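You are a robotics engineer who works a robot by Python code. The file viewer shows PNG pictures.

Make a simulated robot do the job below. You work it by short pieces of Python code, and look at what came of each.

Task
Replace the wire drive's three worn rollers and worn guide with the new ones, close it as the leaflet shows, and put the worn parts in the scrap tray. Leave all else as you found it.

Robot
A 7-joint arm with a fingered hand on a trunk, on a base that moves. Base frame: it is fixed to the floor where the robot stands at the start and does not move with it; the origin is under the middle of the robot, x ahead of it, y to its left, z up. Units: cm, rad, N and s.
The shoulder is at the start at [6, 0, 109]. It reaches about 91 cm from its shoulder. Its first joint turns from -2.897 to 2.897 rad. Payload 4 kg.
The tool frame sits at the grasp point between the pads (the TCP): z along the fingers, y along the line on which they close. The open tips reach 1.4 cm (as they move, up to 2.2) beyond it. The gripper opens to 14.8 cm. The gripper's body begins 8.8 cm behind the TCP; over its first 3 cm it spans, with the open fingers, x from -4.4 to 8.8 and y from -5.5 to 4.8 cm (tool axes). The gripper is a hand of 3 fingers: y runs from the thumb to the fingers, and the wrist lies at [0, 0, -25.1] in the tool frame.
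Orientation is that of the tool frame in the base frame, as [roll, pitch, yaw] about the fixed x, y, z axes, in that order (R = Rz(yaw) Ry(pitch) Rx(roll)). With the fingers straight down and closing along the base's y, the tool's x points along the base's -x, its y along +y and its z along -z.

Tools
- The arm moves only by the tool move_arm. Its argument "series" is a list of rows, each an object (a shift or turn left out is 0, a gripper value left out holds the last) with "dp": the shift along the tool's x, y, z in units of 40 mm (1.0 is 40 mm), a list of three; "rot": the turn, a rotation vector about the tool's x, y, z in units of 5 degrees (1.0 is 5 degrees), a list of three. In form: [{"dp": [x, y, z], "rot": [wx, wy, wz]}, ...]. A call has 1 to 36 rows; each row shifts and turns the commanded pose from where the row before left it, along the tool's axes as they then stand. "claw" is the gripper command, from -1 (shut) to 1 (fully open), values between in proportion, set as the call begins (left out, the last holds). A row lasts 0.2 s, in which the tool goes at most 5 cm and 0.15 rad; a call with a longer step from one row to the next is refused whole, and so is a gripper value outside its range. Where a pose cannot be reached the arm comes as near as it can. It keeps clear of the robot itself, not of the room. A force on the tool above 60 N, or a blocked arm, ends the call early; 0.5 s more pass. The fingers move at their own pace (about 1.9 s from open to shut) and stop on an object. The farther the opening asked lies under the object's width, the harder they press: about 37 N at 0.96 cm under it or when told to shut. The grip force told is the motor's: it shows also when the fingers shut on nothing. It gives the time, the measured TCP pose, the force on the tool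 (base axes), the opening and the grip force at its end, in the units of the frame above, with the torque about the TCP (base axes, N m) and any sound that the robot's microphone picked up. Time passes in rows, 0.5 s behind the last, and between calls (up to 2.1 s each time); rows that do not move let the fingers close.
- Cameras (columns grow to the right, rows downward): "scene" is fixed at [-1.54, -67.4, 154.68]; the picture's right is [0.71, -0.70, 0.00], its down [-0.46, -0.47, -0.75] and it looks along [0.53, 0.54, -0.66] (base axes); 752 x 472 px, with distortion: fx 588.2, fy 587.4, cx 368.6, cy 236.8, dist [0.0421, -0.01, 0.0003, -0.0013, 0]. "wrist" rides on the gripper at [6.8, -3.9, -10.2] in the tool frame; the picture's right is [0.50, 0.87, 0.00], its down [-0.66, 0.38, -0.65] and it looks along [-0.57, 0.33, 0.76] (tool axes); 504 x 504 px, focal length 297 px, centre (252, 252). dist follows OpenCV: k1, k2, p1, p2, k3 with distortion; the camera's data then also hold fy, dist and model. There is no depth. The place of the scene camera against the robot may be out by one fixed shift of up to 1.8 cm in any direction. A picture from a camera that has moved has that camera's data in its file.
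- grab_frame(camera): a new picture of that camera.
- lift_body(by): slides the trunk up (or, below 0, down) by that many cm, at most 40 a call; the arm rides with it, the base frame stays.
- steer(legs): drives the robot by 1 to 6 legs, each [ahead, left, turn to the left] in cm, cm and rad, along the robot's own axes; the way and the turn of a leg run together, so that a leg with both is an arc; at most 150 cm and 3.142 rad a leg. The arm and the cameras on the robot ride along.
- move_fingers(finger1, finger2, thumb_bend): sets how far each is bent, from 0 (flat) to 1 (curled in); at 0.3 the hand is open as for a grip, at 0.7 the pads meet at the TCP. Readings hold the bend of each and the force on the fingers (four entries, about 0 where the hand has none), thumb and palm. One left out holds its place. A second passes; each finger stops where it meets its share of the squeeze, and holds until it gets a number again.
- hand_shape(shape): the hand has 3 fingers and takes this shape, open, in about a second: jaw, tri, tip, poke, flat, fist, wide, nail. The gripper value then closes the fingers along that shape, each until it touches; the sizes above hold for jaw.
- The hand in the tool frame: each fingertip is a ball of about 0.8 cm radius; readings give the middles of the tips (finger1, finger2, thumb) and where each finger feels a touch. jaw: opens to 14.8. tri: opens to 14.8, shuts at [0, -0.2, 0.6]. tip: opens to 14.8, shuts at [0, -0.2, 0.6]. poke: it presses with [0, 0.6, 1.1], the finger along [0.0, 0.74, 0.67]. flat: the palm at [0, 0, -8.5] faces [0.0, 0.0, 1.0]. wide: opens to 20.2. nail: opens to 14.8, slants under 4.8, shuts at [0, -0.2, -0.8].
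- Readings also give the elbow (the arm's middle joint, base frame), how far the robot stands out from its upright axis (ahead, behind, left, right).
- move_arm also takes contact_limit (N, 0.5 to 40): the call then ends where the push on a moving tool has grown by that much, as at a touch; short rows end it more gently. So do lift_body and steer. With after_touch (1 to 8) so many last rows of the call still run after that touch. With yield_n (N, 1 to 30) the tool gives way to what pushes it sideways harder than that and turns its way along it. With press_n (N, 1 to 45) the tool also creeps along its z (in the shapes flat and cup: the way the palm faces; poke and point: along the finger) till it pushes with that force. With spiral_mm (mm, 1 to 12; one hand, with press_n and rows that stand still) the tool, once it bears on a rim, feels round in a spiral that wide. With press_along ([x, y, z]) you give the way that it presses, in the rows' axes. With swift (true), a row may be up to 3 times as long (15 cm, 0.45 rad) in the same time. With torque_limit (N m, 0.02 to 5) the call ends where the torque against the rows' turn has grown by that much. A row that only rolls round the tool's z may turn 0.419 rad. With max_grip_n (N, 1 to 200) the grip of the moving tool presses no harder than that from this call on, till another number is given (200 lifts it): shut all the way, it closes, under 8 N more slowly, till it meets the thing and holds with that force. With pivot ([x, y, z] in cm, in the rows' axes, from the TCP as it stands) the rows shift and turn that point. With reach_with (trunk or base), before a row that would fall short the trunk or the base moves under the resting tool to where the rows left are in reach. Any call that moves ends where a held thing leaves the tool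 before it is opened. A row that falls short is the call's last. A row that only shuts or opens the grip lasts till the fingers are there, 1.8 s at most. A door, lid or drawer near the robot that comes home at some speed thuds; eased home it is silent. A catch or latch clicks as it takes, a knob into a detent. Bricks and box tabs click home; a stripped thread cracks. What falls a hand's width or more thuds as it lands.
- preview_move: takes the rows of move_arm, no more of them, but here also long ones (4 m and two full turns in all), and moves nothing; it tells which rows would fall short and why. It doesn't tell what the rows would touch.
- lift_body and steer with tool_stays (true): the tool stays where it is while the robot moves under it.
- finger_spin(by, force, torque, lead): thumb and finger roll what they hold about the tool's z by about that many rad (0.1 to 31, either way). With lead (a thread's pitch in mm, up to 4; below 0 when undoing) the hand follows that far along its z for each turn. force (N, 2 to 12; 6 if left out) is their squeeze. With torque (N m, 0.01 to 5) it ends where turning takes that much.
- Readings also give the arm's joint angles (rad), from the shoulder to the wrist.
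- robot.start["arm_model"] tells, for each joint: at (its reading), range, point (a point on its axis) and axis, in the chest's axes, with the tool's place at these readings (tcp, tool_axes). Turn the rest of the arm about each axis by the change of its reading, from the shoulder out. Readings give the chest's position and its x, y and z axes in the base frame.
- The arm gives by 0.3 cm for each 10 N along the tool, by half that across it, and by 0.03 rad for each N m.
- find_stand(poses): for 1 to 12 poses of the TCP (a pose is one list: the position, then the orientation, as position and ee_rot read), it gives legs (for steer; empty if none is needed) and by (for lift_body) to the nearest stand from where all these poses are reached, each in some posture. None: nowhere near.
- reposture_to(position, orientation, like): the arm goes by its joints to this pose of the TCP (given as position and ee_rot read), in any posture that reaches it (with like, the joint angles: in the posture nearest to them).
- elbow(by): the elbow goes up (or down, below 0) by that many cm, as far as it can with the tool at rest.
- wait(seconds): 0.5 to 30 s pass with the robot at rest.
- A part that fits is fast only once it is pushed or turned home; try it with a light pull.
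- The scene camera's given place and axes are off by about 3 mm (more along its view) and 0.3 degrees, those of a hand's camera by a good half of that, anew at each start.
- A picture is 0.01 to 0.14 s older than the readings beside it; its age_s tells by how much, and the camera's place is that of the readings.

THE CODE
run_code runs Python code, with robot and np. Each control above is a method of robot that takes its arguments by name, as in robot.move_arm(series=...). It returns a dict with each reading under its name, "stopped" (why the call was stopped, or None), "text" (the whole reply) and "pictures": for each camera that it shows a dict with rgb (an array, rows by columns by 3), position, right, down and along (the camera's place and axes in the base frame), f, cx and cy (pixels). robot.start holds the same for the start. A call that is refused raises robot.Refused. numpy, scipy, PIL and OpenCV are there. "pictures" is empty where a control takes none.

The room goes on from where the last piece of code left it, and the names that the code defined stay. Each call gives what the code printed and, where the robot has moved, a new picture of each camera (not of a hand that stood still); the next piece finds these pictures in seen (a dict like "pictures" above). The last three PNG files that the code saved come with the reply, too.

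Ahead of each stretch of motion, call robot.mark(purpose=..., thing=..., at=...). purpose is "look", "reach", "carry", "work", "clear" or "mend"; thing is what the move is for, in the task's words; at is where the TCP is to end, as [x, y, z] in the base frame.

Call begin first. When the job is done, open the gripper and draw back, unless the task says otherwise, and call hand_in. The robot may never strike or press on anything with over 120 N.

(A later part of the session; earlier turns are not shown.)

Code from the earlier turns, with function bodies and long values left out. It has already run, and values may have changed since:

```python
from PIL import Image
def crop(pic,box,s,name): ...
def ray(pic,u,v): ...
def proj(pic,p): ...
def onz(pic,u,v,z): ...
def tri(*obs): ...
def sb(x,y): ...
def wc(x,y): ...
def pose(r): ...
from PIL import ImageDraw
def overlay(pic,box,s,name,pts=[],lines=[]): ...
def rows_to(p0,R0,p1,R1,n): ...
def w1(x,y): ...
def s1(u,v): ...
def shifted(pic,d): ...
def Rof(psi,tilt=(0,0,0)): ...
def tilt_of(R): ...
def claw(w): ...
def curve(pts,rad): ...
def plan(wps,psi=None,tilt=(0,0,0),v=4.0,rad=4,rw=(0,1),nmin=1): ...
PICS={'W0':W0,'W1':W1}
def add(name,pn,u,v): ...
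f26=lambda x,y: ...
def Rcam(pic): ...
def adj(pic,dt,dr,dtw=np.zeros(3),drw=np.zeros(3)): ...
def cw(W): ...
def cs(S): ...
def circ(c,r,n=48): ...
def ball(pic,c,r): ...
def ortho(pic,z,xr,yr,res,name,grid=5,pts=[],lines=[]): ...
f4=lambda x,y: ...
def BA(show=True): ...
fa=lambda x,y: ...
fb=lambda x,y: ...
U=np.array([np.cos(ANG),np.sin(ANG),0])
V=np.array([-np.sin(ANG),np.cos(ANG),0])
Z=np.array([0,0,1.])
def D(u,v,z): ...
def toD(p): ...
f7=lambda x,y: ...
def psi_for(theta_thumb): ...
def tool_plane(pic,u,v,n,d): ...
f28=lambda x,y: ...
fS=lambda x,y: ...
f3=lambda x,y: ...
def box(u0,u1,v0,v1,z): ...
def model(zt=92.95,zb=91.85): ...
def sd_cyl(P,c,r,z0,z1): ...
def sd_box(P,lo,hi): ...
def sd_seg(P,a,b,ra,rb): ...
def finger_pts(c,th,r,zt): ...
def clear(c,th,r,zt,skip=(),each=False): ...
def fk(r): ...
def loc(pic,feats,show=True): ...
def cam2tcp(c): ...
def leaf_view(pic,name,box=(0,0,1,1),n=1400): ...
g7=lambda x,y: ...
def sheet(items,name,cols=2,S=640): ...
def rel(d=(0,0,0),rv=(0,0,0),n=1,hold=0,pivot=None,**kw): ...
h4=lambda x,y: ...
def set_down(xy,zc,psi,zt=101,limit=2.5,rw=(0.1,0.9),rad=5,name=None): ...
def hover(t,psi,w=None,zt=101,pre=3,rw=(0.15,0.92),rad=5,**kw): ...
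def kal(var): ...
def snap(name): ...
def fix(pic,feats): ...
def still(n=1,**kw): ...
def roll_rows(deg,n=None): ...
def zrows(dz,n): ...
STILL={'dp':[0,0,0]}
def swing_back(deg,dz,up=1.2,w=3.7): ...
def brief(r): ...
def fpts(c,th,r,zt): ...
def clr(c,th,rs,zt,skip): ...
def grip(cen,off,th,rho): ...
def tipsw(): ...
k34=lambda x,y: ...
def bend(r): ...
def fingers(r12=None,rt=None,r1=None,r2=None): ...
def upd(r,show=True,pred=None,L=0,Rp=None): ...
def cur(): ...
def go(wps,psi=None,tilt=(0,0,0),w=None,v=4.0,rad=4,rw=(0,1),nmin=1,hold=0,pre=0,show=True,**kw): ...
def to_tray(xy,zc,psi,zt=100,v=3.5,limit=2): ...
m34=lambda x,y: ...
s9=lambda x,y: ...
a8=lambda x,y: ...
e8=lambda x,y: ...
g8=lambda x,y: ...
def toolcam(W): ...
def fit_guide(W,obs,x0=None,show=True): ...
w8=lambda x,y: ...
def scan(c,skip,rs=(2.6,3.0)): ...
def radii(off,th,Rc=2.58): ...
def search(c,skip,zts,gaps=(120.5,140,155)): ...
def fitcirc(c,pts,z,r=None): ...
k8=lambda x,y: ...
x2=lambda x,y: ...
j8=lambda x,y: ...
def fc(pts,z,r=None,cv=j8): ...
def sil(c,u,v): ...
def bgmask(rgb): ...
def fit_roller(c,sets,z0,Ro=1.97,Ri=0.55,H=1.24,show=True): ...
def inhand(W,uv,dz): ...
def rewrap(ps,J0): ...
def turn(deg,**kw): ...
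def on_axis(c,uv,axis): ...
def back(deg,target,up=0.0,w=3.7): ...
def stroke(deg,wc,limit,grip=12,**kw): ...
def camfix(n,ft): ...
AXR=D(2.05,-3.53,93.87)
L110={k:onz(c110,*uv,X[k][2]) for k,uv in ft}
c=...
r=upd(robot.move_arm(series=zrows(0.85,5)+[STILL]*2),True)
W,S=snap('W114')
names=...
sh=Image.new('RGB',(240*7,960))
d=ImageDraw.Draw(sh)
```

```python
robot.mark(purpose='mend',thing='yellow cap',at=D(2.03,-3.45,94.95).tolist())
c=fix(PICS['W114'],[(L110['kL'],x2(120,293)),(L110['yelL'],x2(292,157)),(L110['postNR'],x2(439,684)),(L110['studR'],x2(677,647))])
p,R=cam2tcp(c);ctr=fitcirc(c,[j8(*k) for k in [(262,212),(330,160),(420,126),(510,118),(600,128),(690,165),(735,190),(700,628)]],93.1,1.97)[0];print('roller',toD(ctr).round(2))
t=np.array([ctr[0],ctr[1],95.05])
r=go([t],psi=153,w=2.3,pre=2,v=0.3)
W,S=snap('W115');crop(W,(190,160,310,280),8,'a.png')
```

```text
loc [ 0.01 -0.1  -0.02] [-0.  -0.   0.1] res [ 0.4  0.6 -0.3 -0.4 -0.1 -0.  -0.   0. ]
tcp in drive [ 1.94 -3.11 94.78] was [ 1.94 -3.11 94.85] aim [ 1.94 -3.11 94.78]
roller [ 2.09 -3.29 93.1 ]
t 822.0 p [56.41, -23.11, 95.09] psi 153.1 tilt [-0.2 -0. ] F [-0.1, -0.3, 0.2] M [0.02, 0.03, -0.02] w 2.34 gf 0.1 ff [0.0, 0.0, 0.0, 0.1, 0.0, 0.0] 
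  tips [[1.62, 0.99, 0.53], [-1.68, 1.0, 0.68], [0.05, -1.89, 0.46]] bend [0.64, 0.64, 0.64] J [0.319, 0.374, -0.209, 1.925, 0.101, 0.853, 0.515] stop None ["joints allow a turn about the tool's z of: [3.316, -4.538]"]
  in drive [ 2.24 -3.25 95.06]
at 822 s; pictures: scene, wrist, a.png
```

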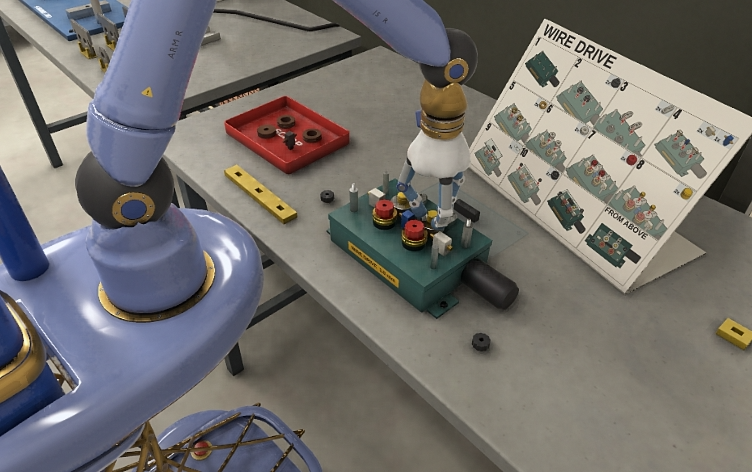

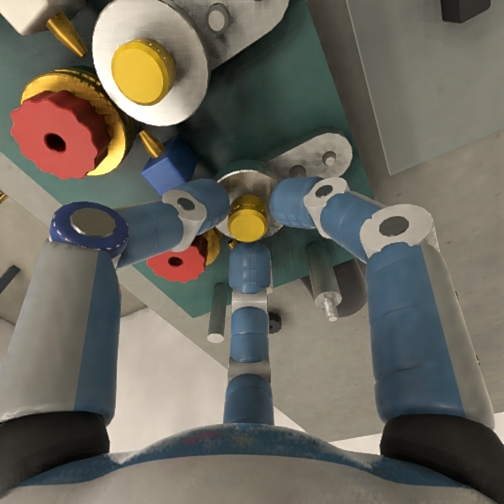

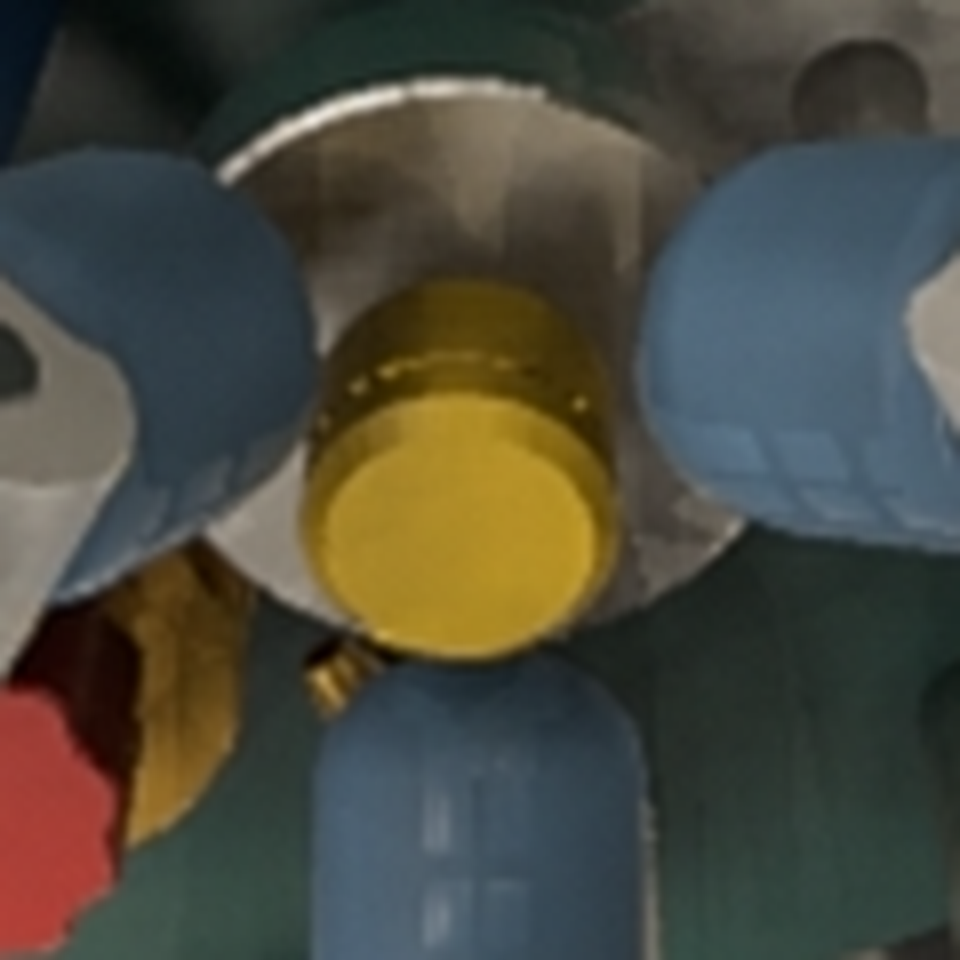

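```python
robot.mark(purpose='work',thing='yellow cap',at=D(2.1,-3.3,94.85).tolist())
p,R=cur();d=-0.10*U+0.03*V
r=upd(robot.move_arm(series=[{'dp':(R.T@d/4).tolist()}]+[STILL]*4,claw=claw(0.4),max_grip_n=22),True,p+d)
W,S=snap('W116');crop(W,(190,160,310,280),8,'a.png')
r=still(6,press_n=20);print(r['text'])
W,S=snap('W117');crop(W,(190,160,310,280),8,'b.png')
```

```text
t 823.2 p [56.18, -23.16, 95.18] psi 153.1 tilt [-0.2 -0. ] F [-0.3, 0.3, 0.6] M [0.02, 0.01, -0.01] w 1.53 gf 22.4 ff [20.3, 20.4, 0.1, 0.0, 19.1, 0.0] 
  tips [[1.18, 0.65, 0.54], [-1.28, 0.58, 0.57], [0.0, -1.35, 0.54]] bend [0.68, 0.67, 0.66] J [0.319, 0.368, -0.211, 1.929, 0.101, 0.853, 0.513] stop None ['mean force: [0.19, 0.12, -0.05]', 'touch: [[0.76, 0.38, 0.51], [-0.82, 0.45, 0.46], [-0.06, -0.91, 0.44]]', "joints allow a turn about the tool's z of: [3.316, -4.538]"]
t 824.6 p [56.14, -23.03, 94.74] psi 153.1 tilt [-0.1 -0.3] F [-1.1, 0.4, 18.5] M [-0.03, 0.01, 0.02] w 1.73 gf 22.0 ff [23.2, 24.2, 0.0, 0.0, 23.1, 0.0] 
  tips [[1.24, 0.52, 0.48], [-1.19, 0.75, 0.34], [0.04, -1.27, 0.39]] bend [0.68, 0.68, 0.66] J [0.319, 0.379, -0.209, 1.934, 0.105, 0.834, 0.511] stop None ['mean force: [-0.58, 0.63, 14.43]', 'touch: [[0.83, 0.33, 0.38], [-0.81, 0.55, 0.4], [0.02, -0.86, 0.42]]', "joints allow a turn about the tool's z of: [3.316, -4.538]", 'heard: snap']
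t: 824.6
position: [56.14, -23.03, 94.74]
ee_rot: [3.137, -0.004, 0.47]
force: [-1.1, 0.4, 18.5]
mean force: [-0.58, 0.63, 14.43]
moment: [-0.03, 0.01, 0.02]
gripper_width: 1.73
finger_force: 22.0
shape: tip
bend: [0.68, 0.68, 0.66]
finger forces: [23.2, 24.2, 0.0, 0.0, 23.1, 0.0]
fingertips: [[1.24, 0.52, 0.48], [-1.19, 0.75, 0.34], [0.04, -1.27, 0.39]]
touch: [[0.83, 0.33, 0.38], [-0.81, 0.55, 0.4], [0.02, -0.86, 0.42]]
joint angles: [0.319, 0.379, -0.209, 1.934, 0.105, 0.834, 0.511]
elbow: [33.7, -8.87, 138.46]
joints allow a turn about the tool's z of: [3.316, -4.538]
trunk travel left (down, up): [-52.2, 6.8]
robot x, y, heading: [13.23, -2.83, -0.001]
stands out: [49.7, 32.4, 30.6, 29.5]
chest position: [13.06, -2.88, 108.6]
chest axes: [[1.0, -0.0032, 0.0009], [0.0032, 1.0, -0.0005], [-0.0009, 0.0005, 1.0]]
heard: snap
at 825 s; pictures: scene, wrist, a.png, b.png
```

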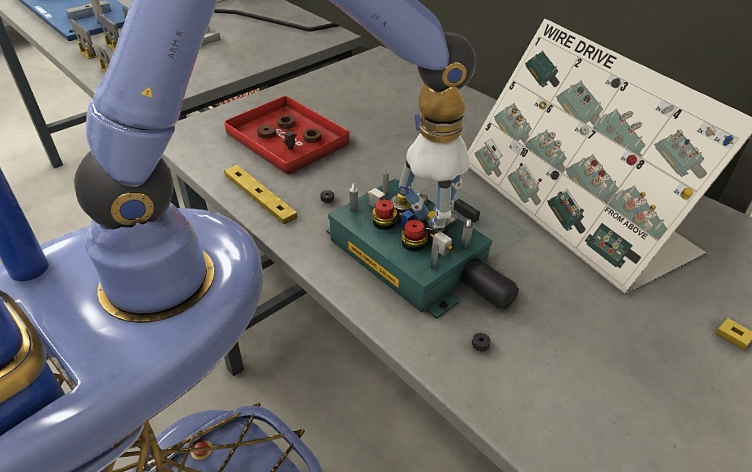

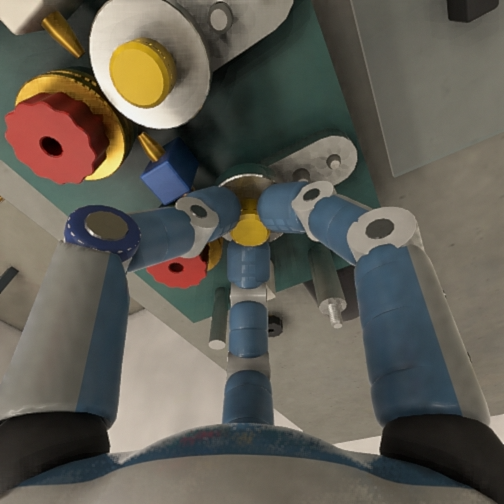

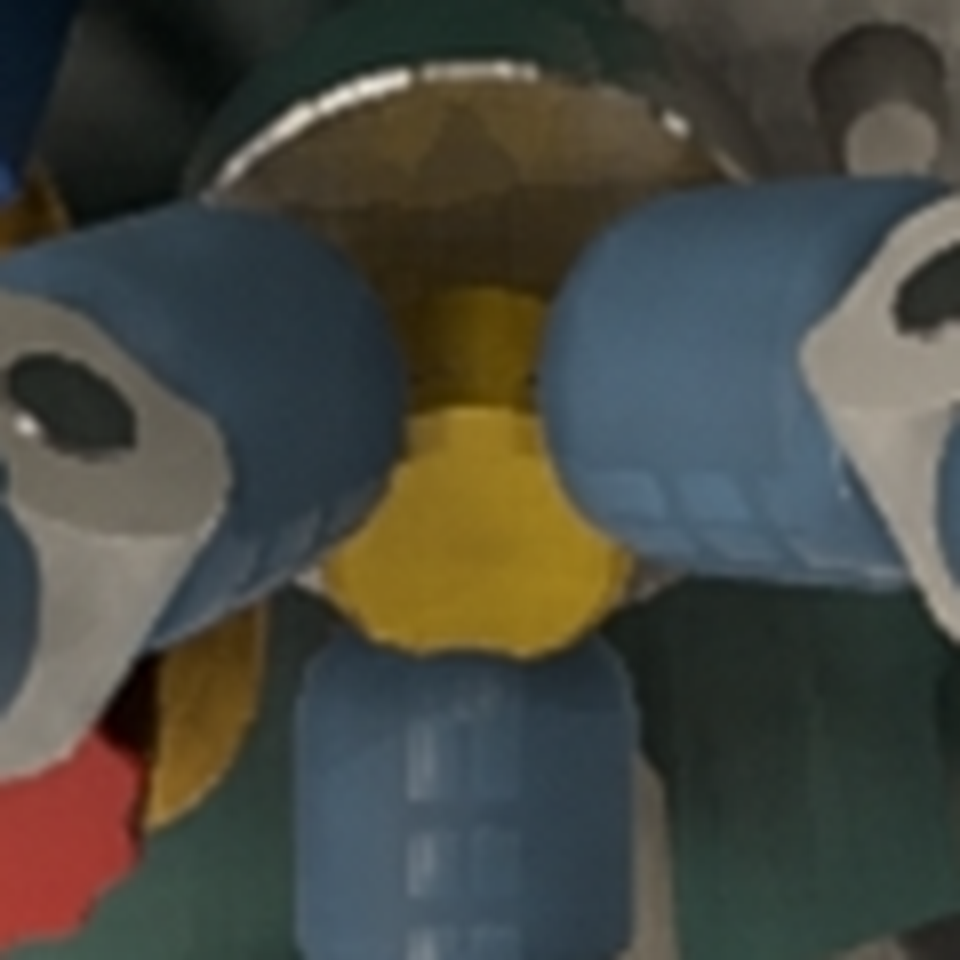

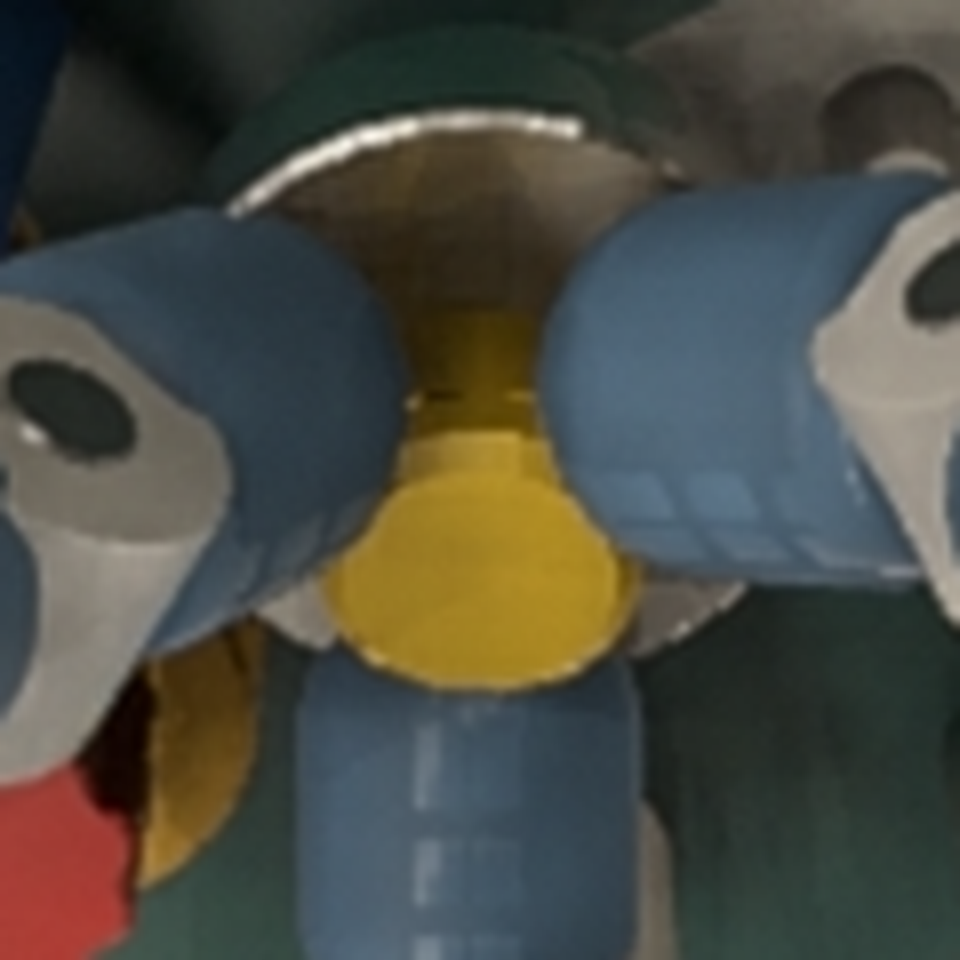

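```python
r=upd(robot.move_arm(series=zrows(0.92,5)+[STILL]*2),True);print(r['text'])
W,S=snap('W118');crop(W,(190,160,310,280),8,'a.png')
```

```text
t 826.1 p [56.21, -23.12, 94.76] psi 153.1 tilt [-0.2 -0.1] F [0.6, 0.6, 0.3] M [0.0, 0.01, 0.02] w 1.7 gf 22.6 ff [21.3, 21.6, 0.0, 0.0, 20.1, 0.0] 
  tips [[1.26, 0.63, 0.5], [-1.29, 0.61, 0.51], [0.04, -1.27, 0.39]] bend [0.68, 0.67, 0.66] J [0.319, 0.374, -0.211, 1.934, 0.103, 0.843, 0.511] stop None ['mean force: [0.21, 0.02, 0.04]', 'touch: [[0.8, 0.37, 0.44], [-0.82, 0.55, 0.51], [0.02, -0.83, 0.41]]', "joints allow a turn about the tool's z of: [3.316, -4.538]"]
t: 826.1
position: [56.21, -23.12, 94.76]
ee_rot: [3.137, 0.0, 0.47]
force: [0.6, 0.6, 0.3]
mean force: [0.21, 0.02, 0.04]
moment: [0.0, 0.01, 0.02]
gripper_width: 1.7
finger_force: 22.6
shape: tip
bend: [0.68, 0.67, 0.66]
finger forces: [21.3, 21.6, 0.0, 0.0, 20.1, 0.0]
fingertips: [[1.26, 0.63, 0.5], [-1.29, 0.61, 0.51], [0.04, -1.27, 0.39]]
touch: [[0.8, 0.37, 0.44], [-0.82, 0.55, 0.51], [0.02, -0.83, 0.41]]
joint angles: [0.319, 0.374, -0.211, 1.934, 0.103, 0.843, 0.511]
elbow: [33.76, -8.8, 138.66]
joints allow a turn about the tool's z of: [3.316, -4.538]
trunk travel left (down, up): [-52.2, 6.8]
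robot x, y, heading: [13.23, -2.83, -0.001]
stands out: [49.7, 32.4, 30.5, 29.5]
chest position: [13.18, -2.94, 108.7]
chest axes: [[1.0, -0.0032, -0.0001], [0.0032, 1.0, 0.0], [0.0001, 0.0, 1.0]]
at 826 s; pictures: scene, wrist, a.png
```

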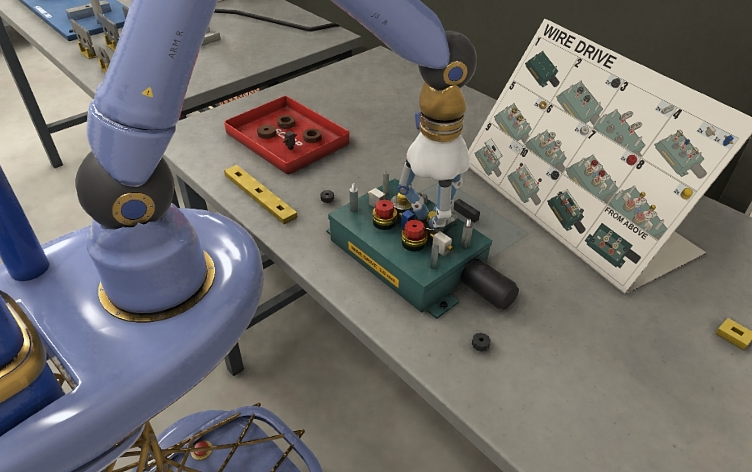

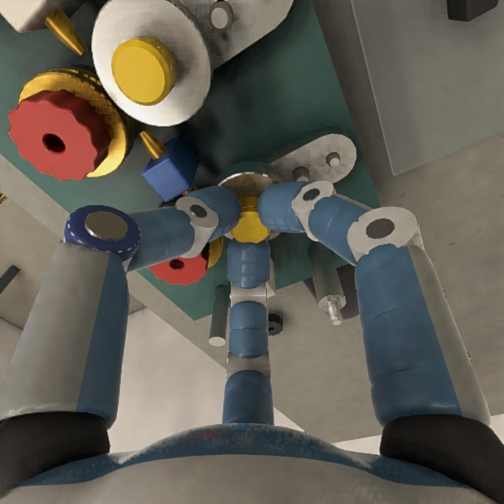

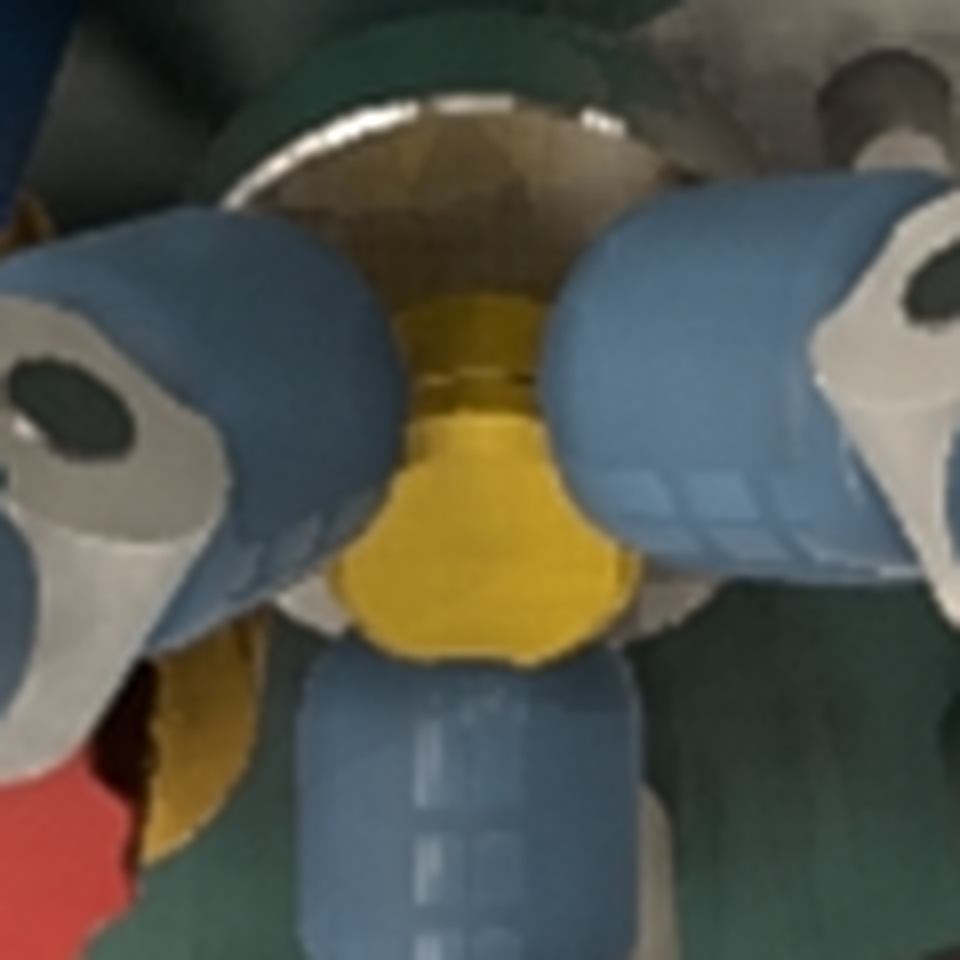

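```python
r=upd(robot.move_arm(series=zrows(0.28,2)+[STILL]*2),True);print(r['text'][:200],[l for l in r['text'].split('\n') if 'heard' in l])
W,S=snap('W119');crop(W,(190,160,310,280),8,'a.png')
```

```text
t 827.0 p [56.18, -23.14, 95.24] psi 153.1 tilt [-0.2 -0.1] F [0.3, 0.5, 0.1] M [0.0, 0.01, 0.02] w 1.67 gf 21.7 ff [20.8, 21.6, 0.1, 0.0, 19.8, 0.0] 
  tips [[1.26, 0.63, 0.5], [-1.29, 0.61, 0.51], [0.04, -1.27, 0.39]] bend [0.68, 0.67, 0.66] J [0.319, 0.37, -0.211, 1.929, 0.101, 0.85, 0.513] stop None ['mean force: [-0.55, 0.12, 0.14]', 'touch: [[0.8, 0.43, 0.55], [-0.82, 0.49, 0.45], [0.05, -0.82, 0.37]]', "joints allow a turn about the tool's z of: [3.316, -4.538]"]
t: 827.0
position: [56.18, -23.14, 95.24]
ee_rot: [3.137, 0.0, 0.47]
force: [0.3, 0.5, 0.1]
mean force: [-0.55, 0.12, 0.14]
moment: [0.0, 0.01, 0.02]
gripper_width: 1.67
finger_force: 21.7
shape: tip
 []
at 827 s; pictures: scene, wrist, a.png
```

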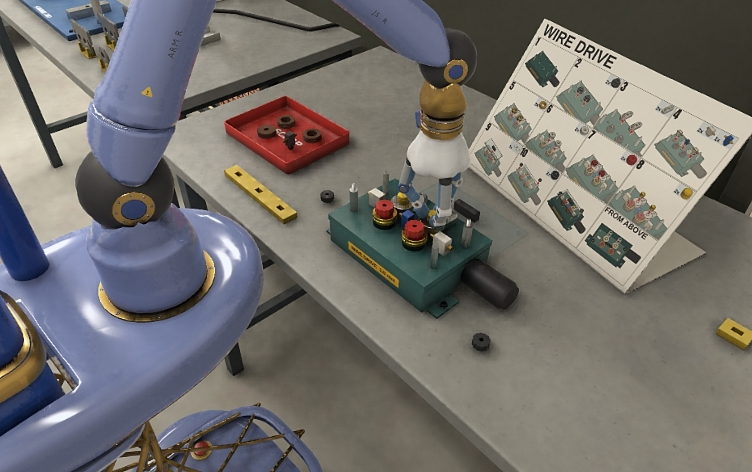

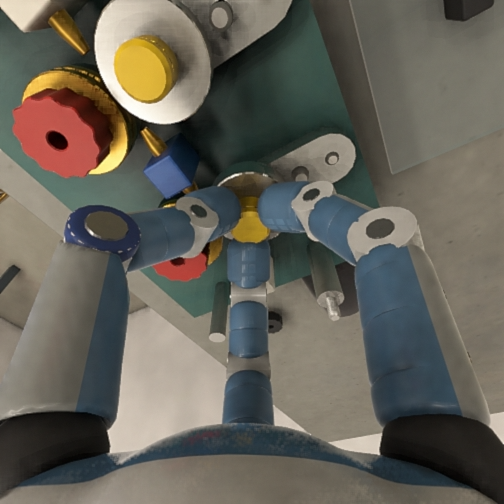

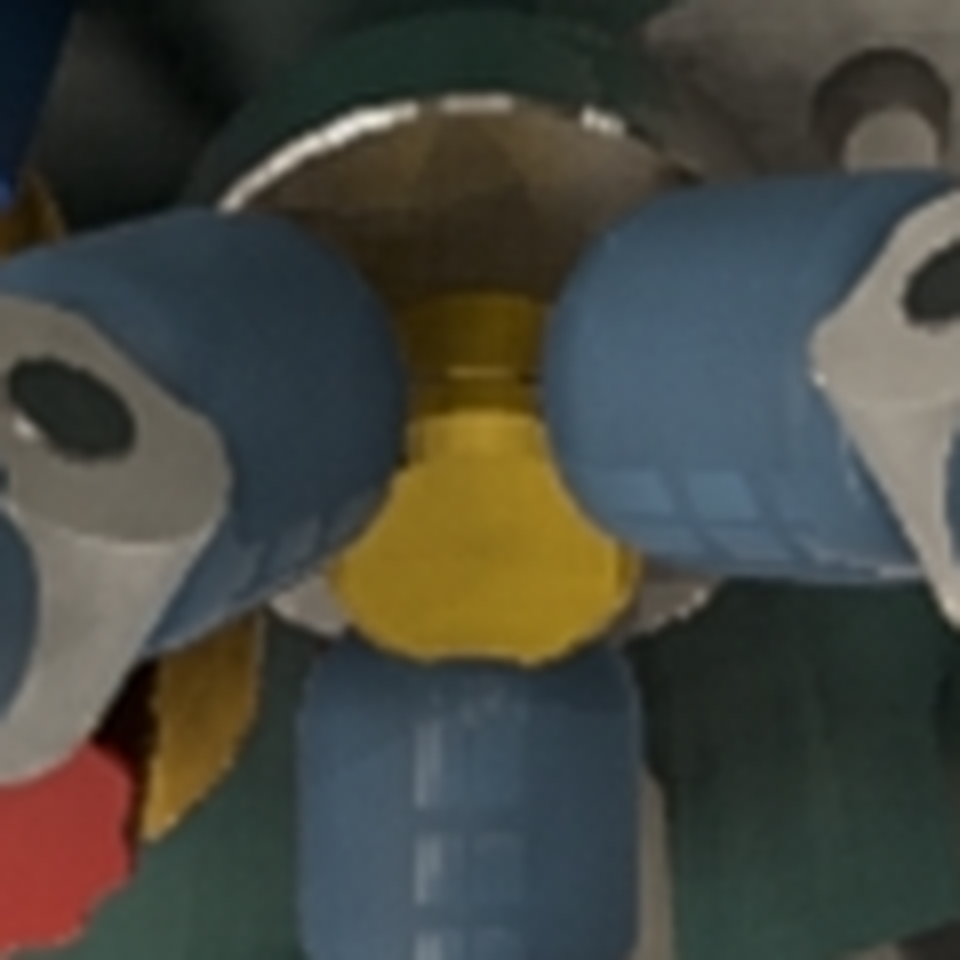

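```python
p,R=cur();r=go([p-0.75*Z],psi=153,v=0.2,contact_limit=5)
W,S=snap('W120');crop(W,(190,160,310,280),8,'a.png')
names=['W13','W14','W15','W16']
print([(n,PICS[n]['tcp'][0].round(2).tolist()) for n in ['W10','W11','W12']+names])
sh=Image.new('RGB',(756*2,756*2))
for i,n in enumerate(names): sh.paste(Image.fromarray(PICS[n]['rgb']).resize((756,756),Image.LANCZOS),(756*(i%2),756*(i//2)))
sh.save('b.png')
```

```text
t 828.6 p [56.18, -23.12, 94.81] psi 153.1 tilt [-0.2 -0.2] F [-0.4, 0.7, 0.4] M [-0.01, 0.0, -0.01] w 1.67 gf 21.9 ff [21.2, 21.8, 0.0, 0.0, 20.2, 0.0] 
  tips [[1.26, 0.63, 0.5], [-1.29, 0.61, 0.51], [0.04, -1.27, 0.39]] bend [0.68, 0.67, 0.66] J [0.319, 0.375, -0.211, 1.934, 0.103, 0.841, 0.511] stop stopped in row 5: the force on the tool changed by as much as was asked; the commanded pose now lies on the row's line, as far along as the tool got ['touch: [[0.79, 0.41, 0.49], [-0.84, 0.47, 0.52], [0.02, -0.79, 0.44]]', "joints allow a turn about the tool's z of: [3.316, -4.538]", "stopped in row 5: the force on the tool changed by as much as was asked; the commanded pose now lies on the row's line, as far along as the tool got"]
  in drive [ 2.04 -3.22 94.81]
[('W10', [51.09, -10.37, 98.19]), ('W11', [54.48, 0.46, 86.53]), ('W12', [54.24, -19.54, 100.32]), ('W13', [54.83, -19.93, 97.19]), ('W14', [54.83, -20.03, 100.02]), ('W15', [70.29, -20.57, 88.2]), ('W16', [70.1, -20.53, 86.9])]
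at 829 s; pictures: scene, wrist, a.png, b.png
```

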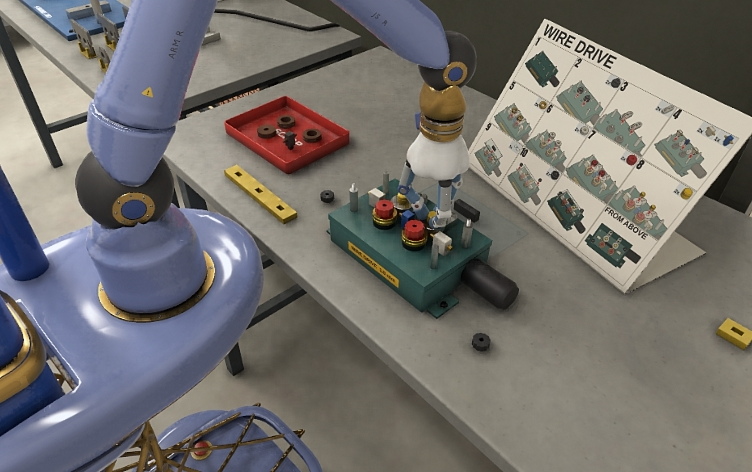

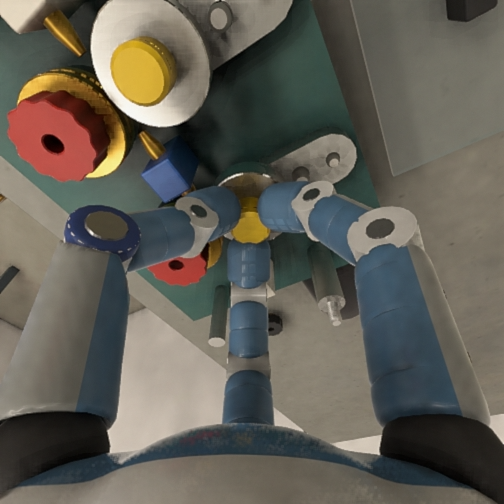

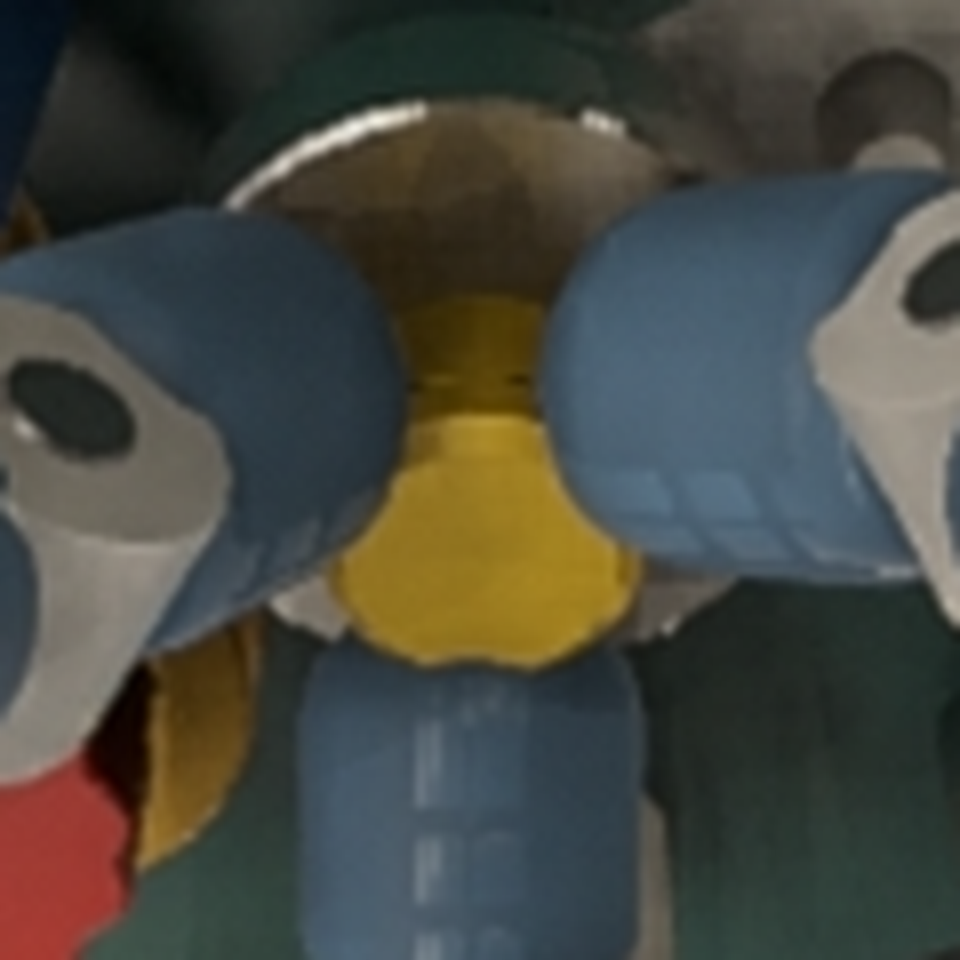

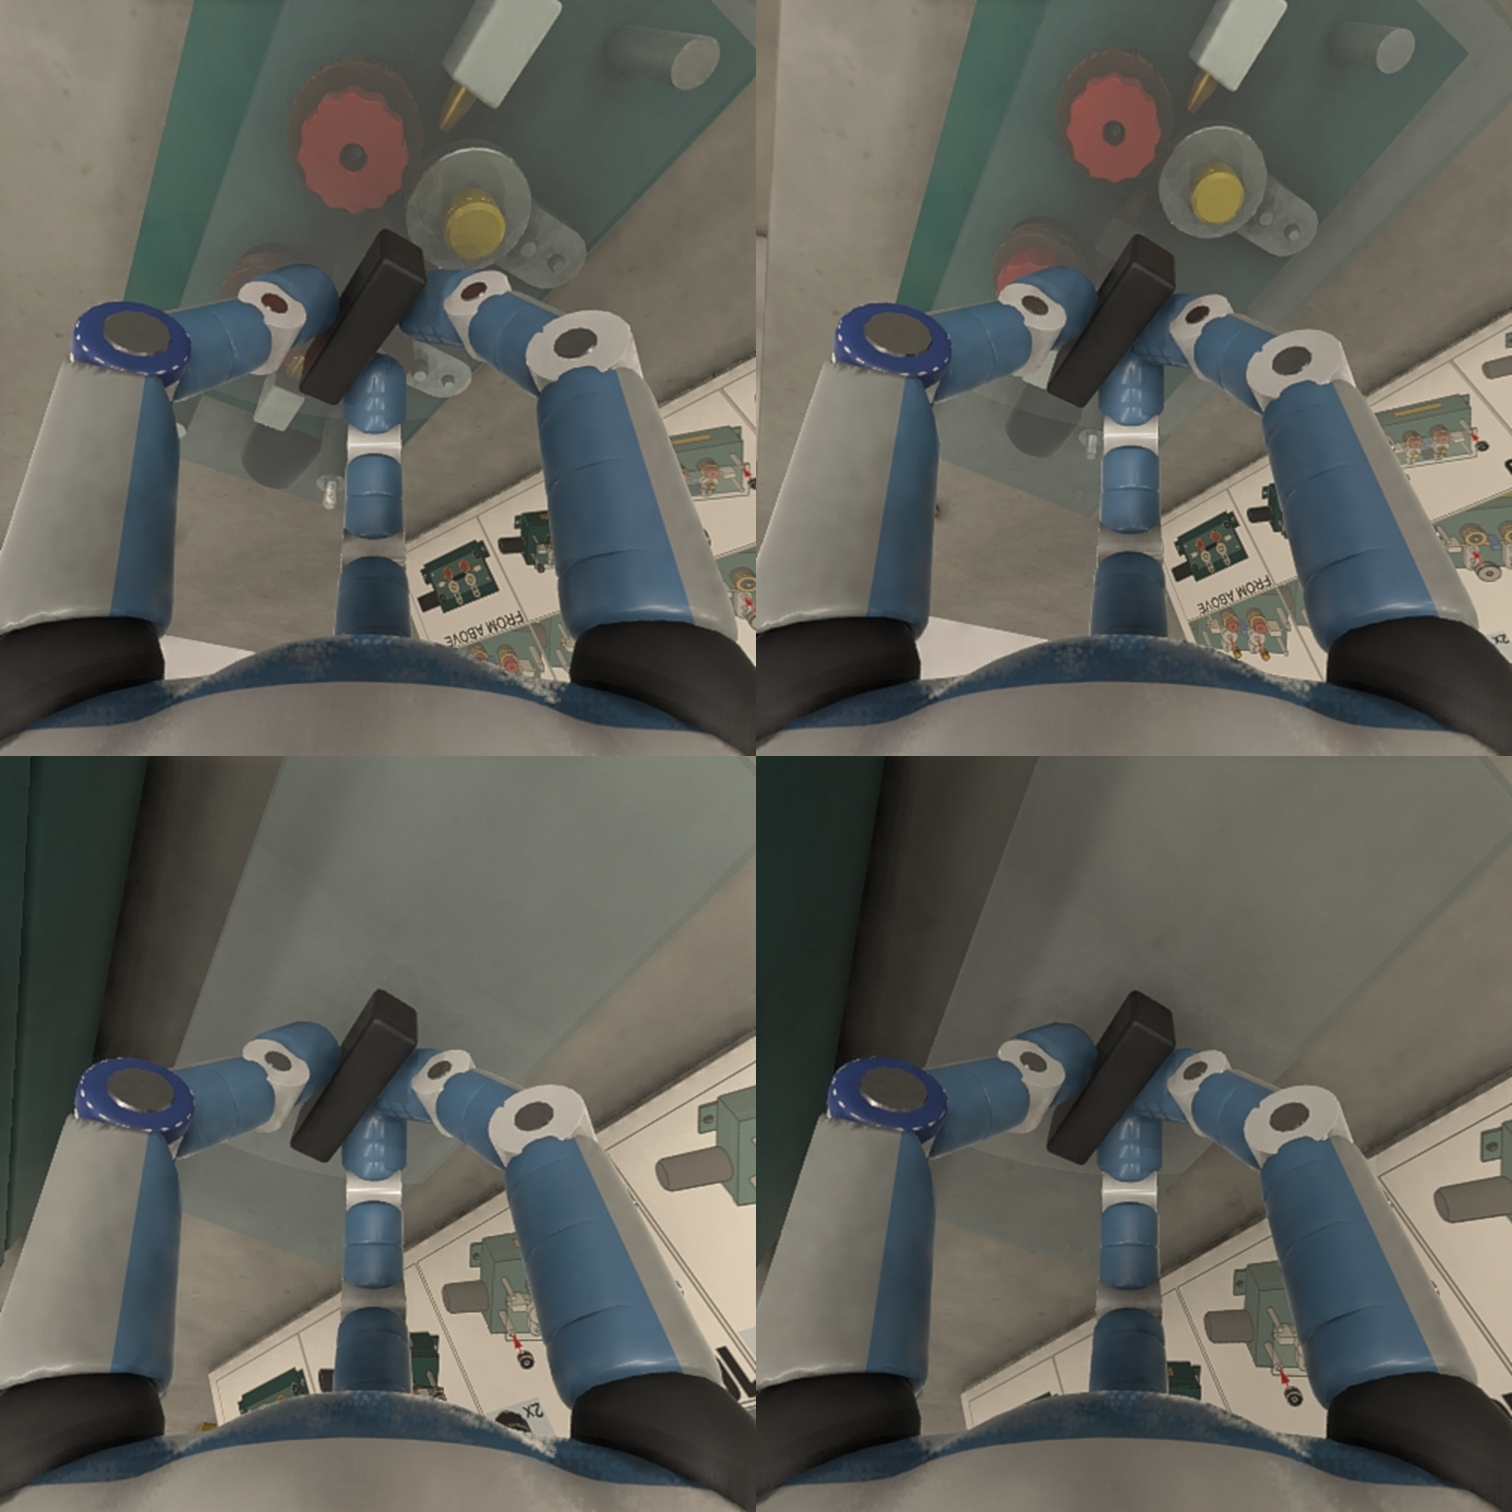

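```python
HC=np.array([70.15,-20.55,87.22])-0.6*U
t=HC+0.3*U+3.0*Z
robot.mark(purpose='clear',thing='yellow cap',at=D(2.06,-3.3,99).tolist())
p,R=cur();r=go([[p[0],p[1],96.6]],psi=153,w=2.6,pre=2,v=1.2,max_grip_n=11)
W,S=snap('W121');crop(W,(130,120,380,320),4,'a.png')
robot.mark(purpose='reach',thing='cover',at=(HC+0.3*U-0.27*Z).tolist())
r=hover(t,93.1,w=4.4,zt=99.5,pre=0,rad=3,v=3.2,rw=(0.1,0.85))
W,S=snap('W122');crop(W,(0,0,504,504),2,'b.png');crop(S,(320,160,520,320),5,'c.png')
```

```text
t 830.4 p [55.96, -23.16, 96.53] psi 152.9 tilt [0.2 0.3] F [-0.5, -0.3, -0.5] M [-0.02, -0.02, -0.03] w 2.6 gf 0.0 ff [0.0, 0.1, 0.0, 0.0, 0.0, 0.1] 
  tips [[1.68, 1.04, 0.48], [-1.81, 0.98, 0.56], [0.04, -2.09, 0.62]] bend [0.64, 0.63, 0.63] J [0.316, 0.351, -0.215, 1.908, 0.096, 0.899, 0.517] stop None ["joints allow a turn about the tool's z of: [3.316, -4.538]"]
  in drive [ 1.89 -3.24 96.52]
t 833.2 p [69.83, -20.41, 90.08] psi 93.1 tilt [0.3 0.2] F [-0.7, 0.0, 0.5] M [-0.02, 0.01, 0.01] w 4.44 gf 0.1 ff [0.0, 0.0, 0.0, 0.1, 0.1, 0.1] 
  tips [[2.65, 1.48, 0.48], [-2.57, 1.52, 0.53], [-0.04, -3.01, 0.55]] bend [0.59, 0.58, 0.58] J [0.347, 0.737, 0.026, 1.456, -0.017, 0.955, -0.269] stop None ["joints allow a turn about the tool's z of: [3.84, -3.316]"]
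  in drive [15.54  0.23 90.12]
at 833 s; pictures: scene, wrist, a.png, b.png, c.png
```

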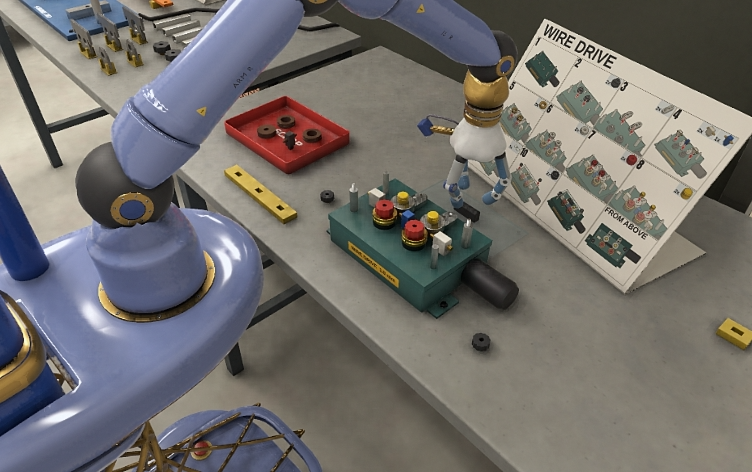

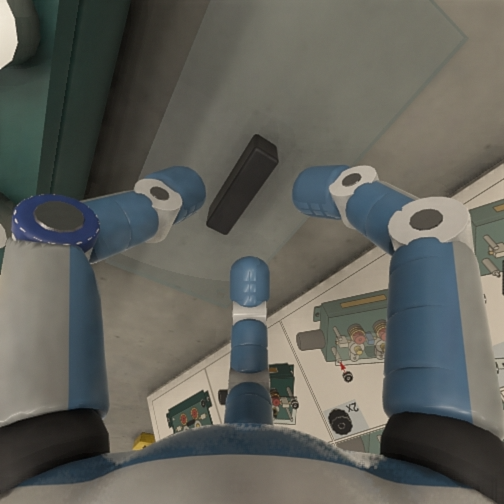

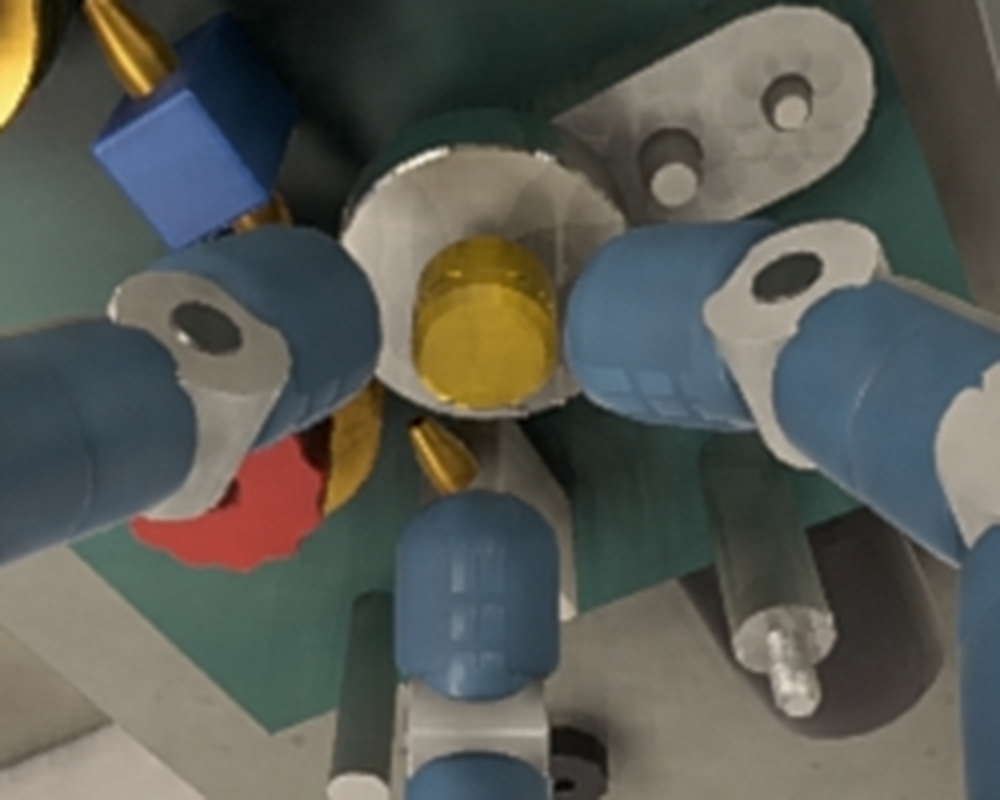

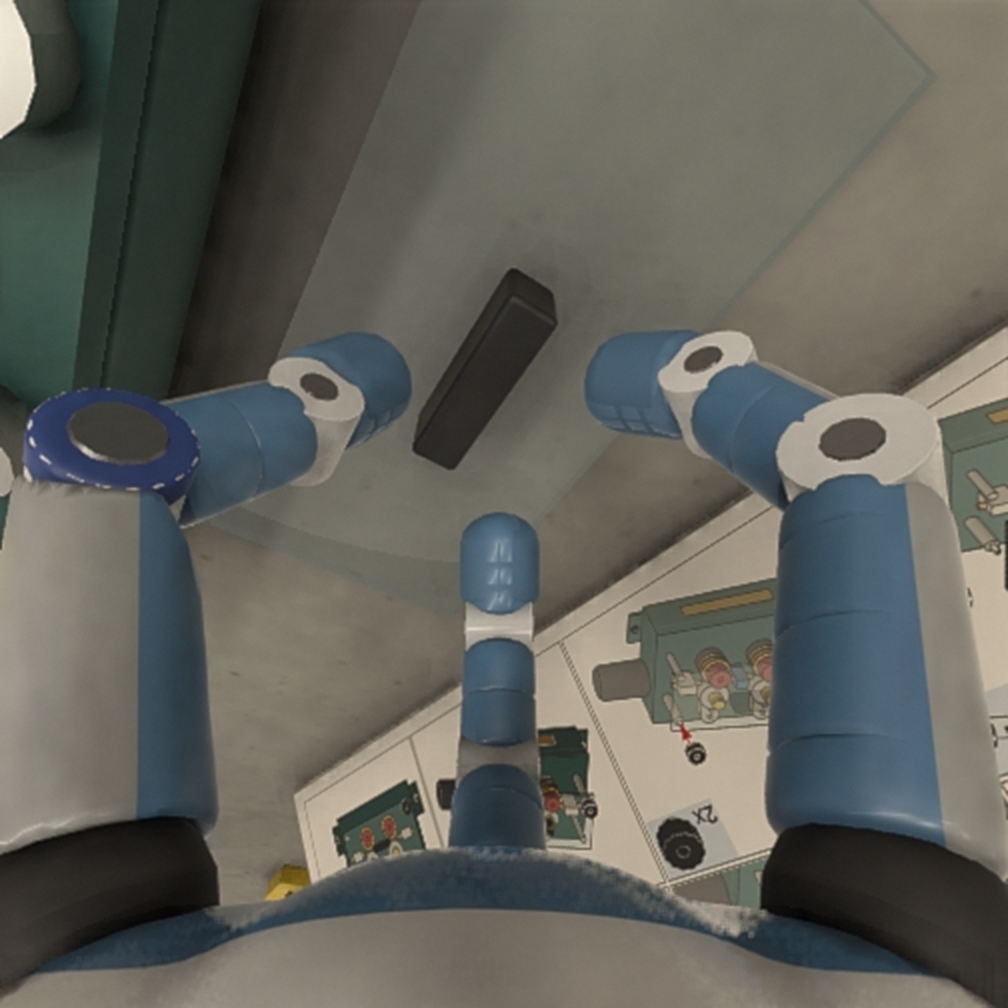

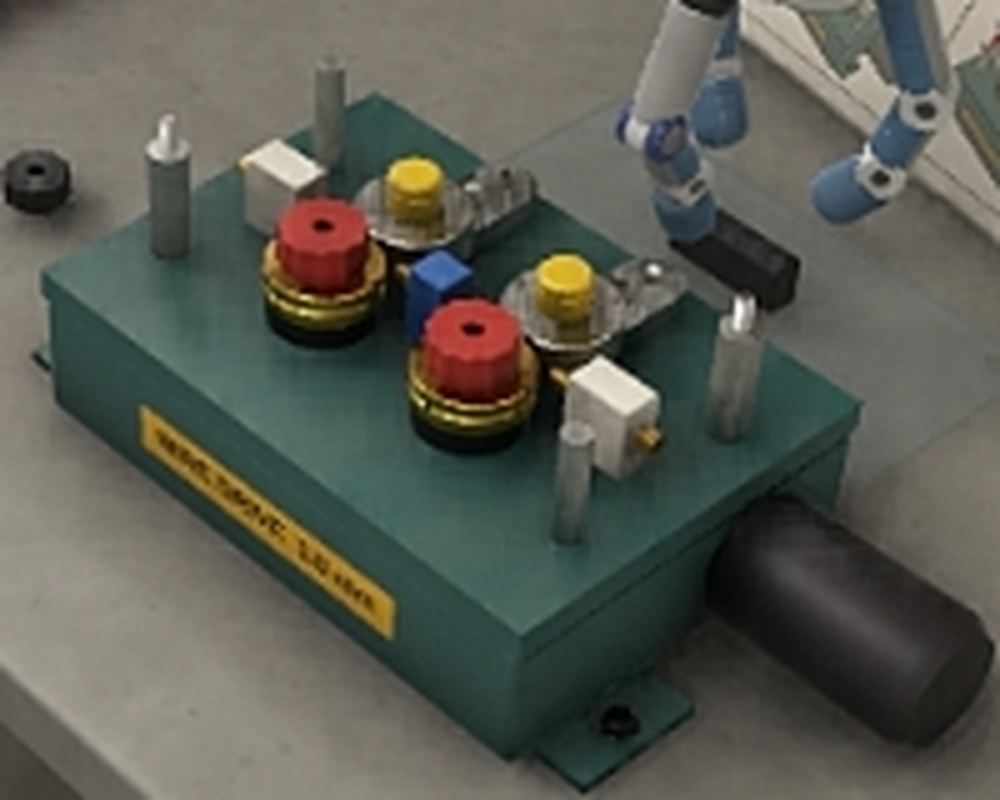

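```python
a=Image.fromarray(PICS['SW16']['rgb']).crop((365,183,465,258)).resize((900,675),Image.LANCZOS);b=Image.fromarray(PICS['SW122']['rgb']).crop((365,183,465,258)).resize((900,675),Image.LANCZOS)
sh=Image.new('RGB',(1800,675));sh.paste(a,(0,0));sh.paste(b,(900,0));d=ImageDraw.Draw(sh,'RGBA')
for y in range(0,675,45): d.line([0,y,1800,y],fill=(255,255,255,40))
sh.save('a.png')
W=PICS['W122']
im=Image.fromarray(np.clip(W['rgb'].astype(float)*2,0,255).astype('uint8')).crop((190,125,310,245)).resize((960,960),Image.BICUBIC);im.save('b.png')
```

```text
at 833 s; pictures: a.png, b.png
```

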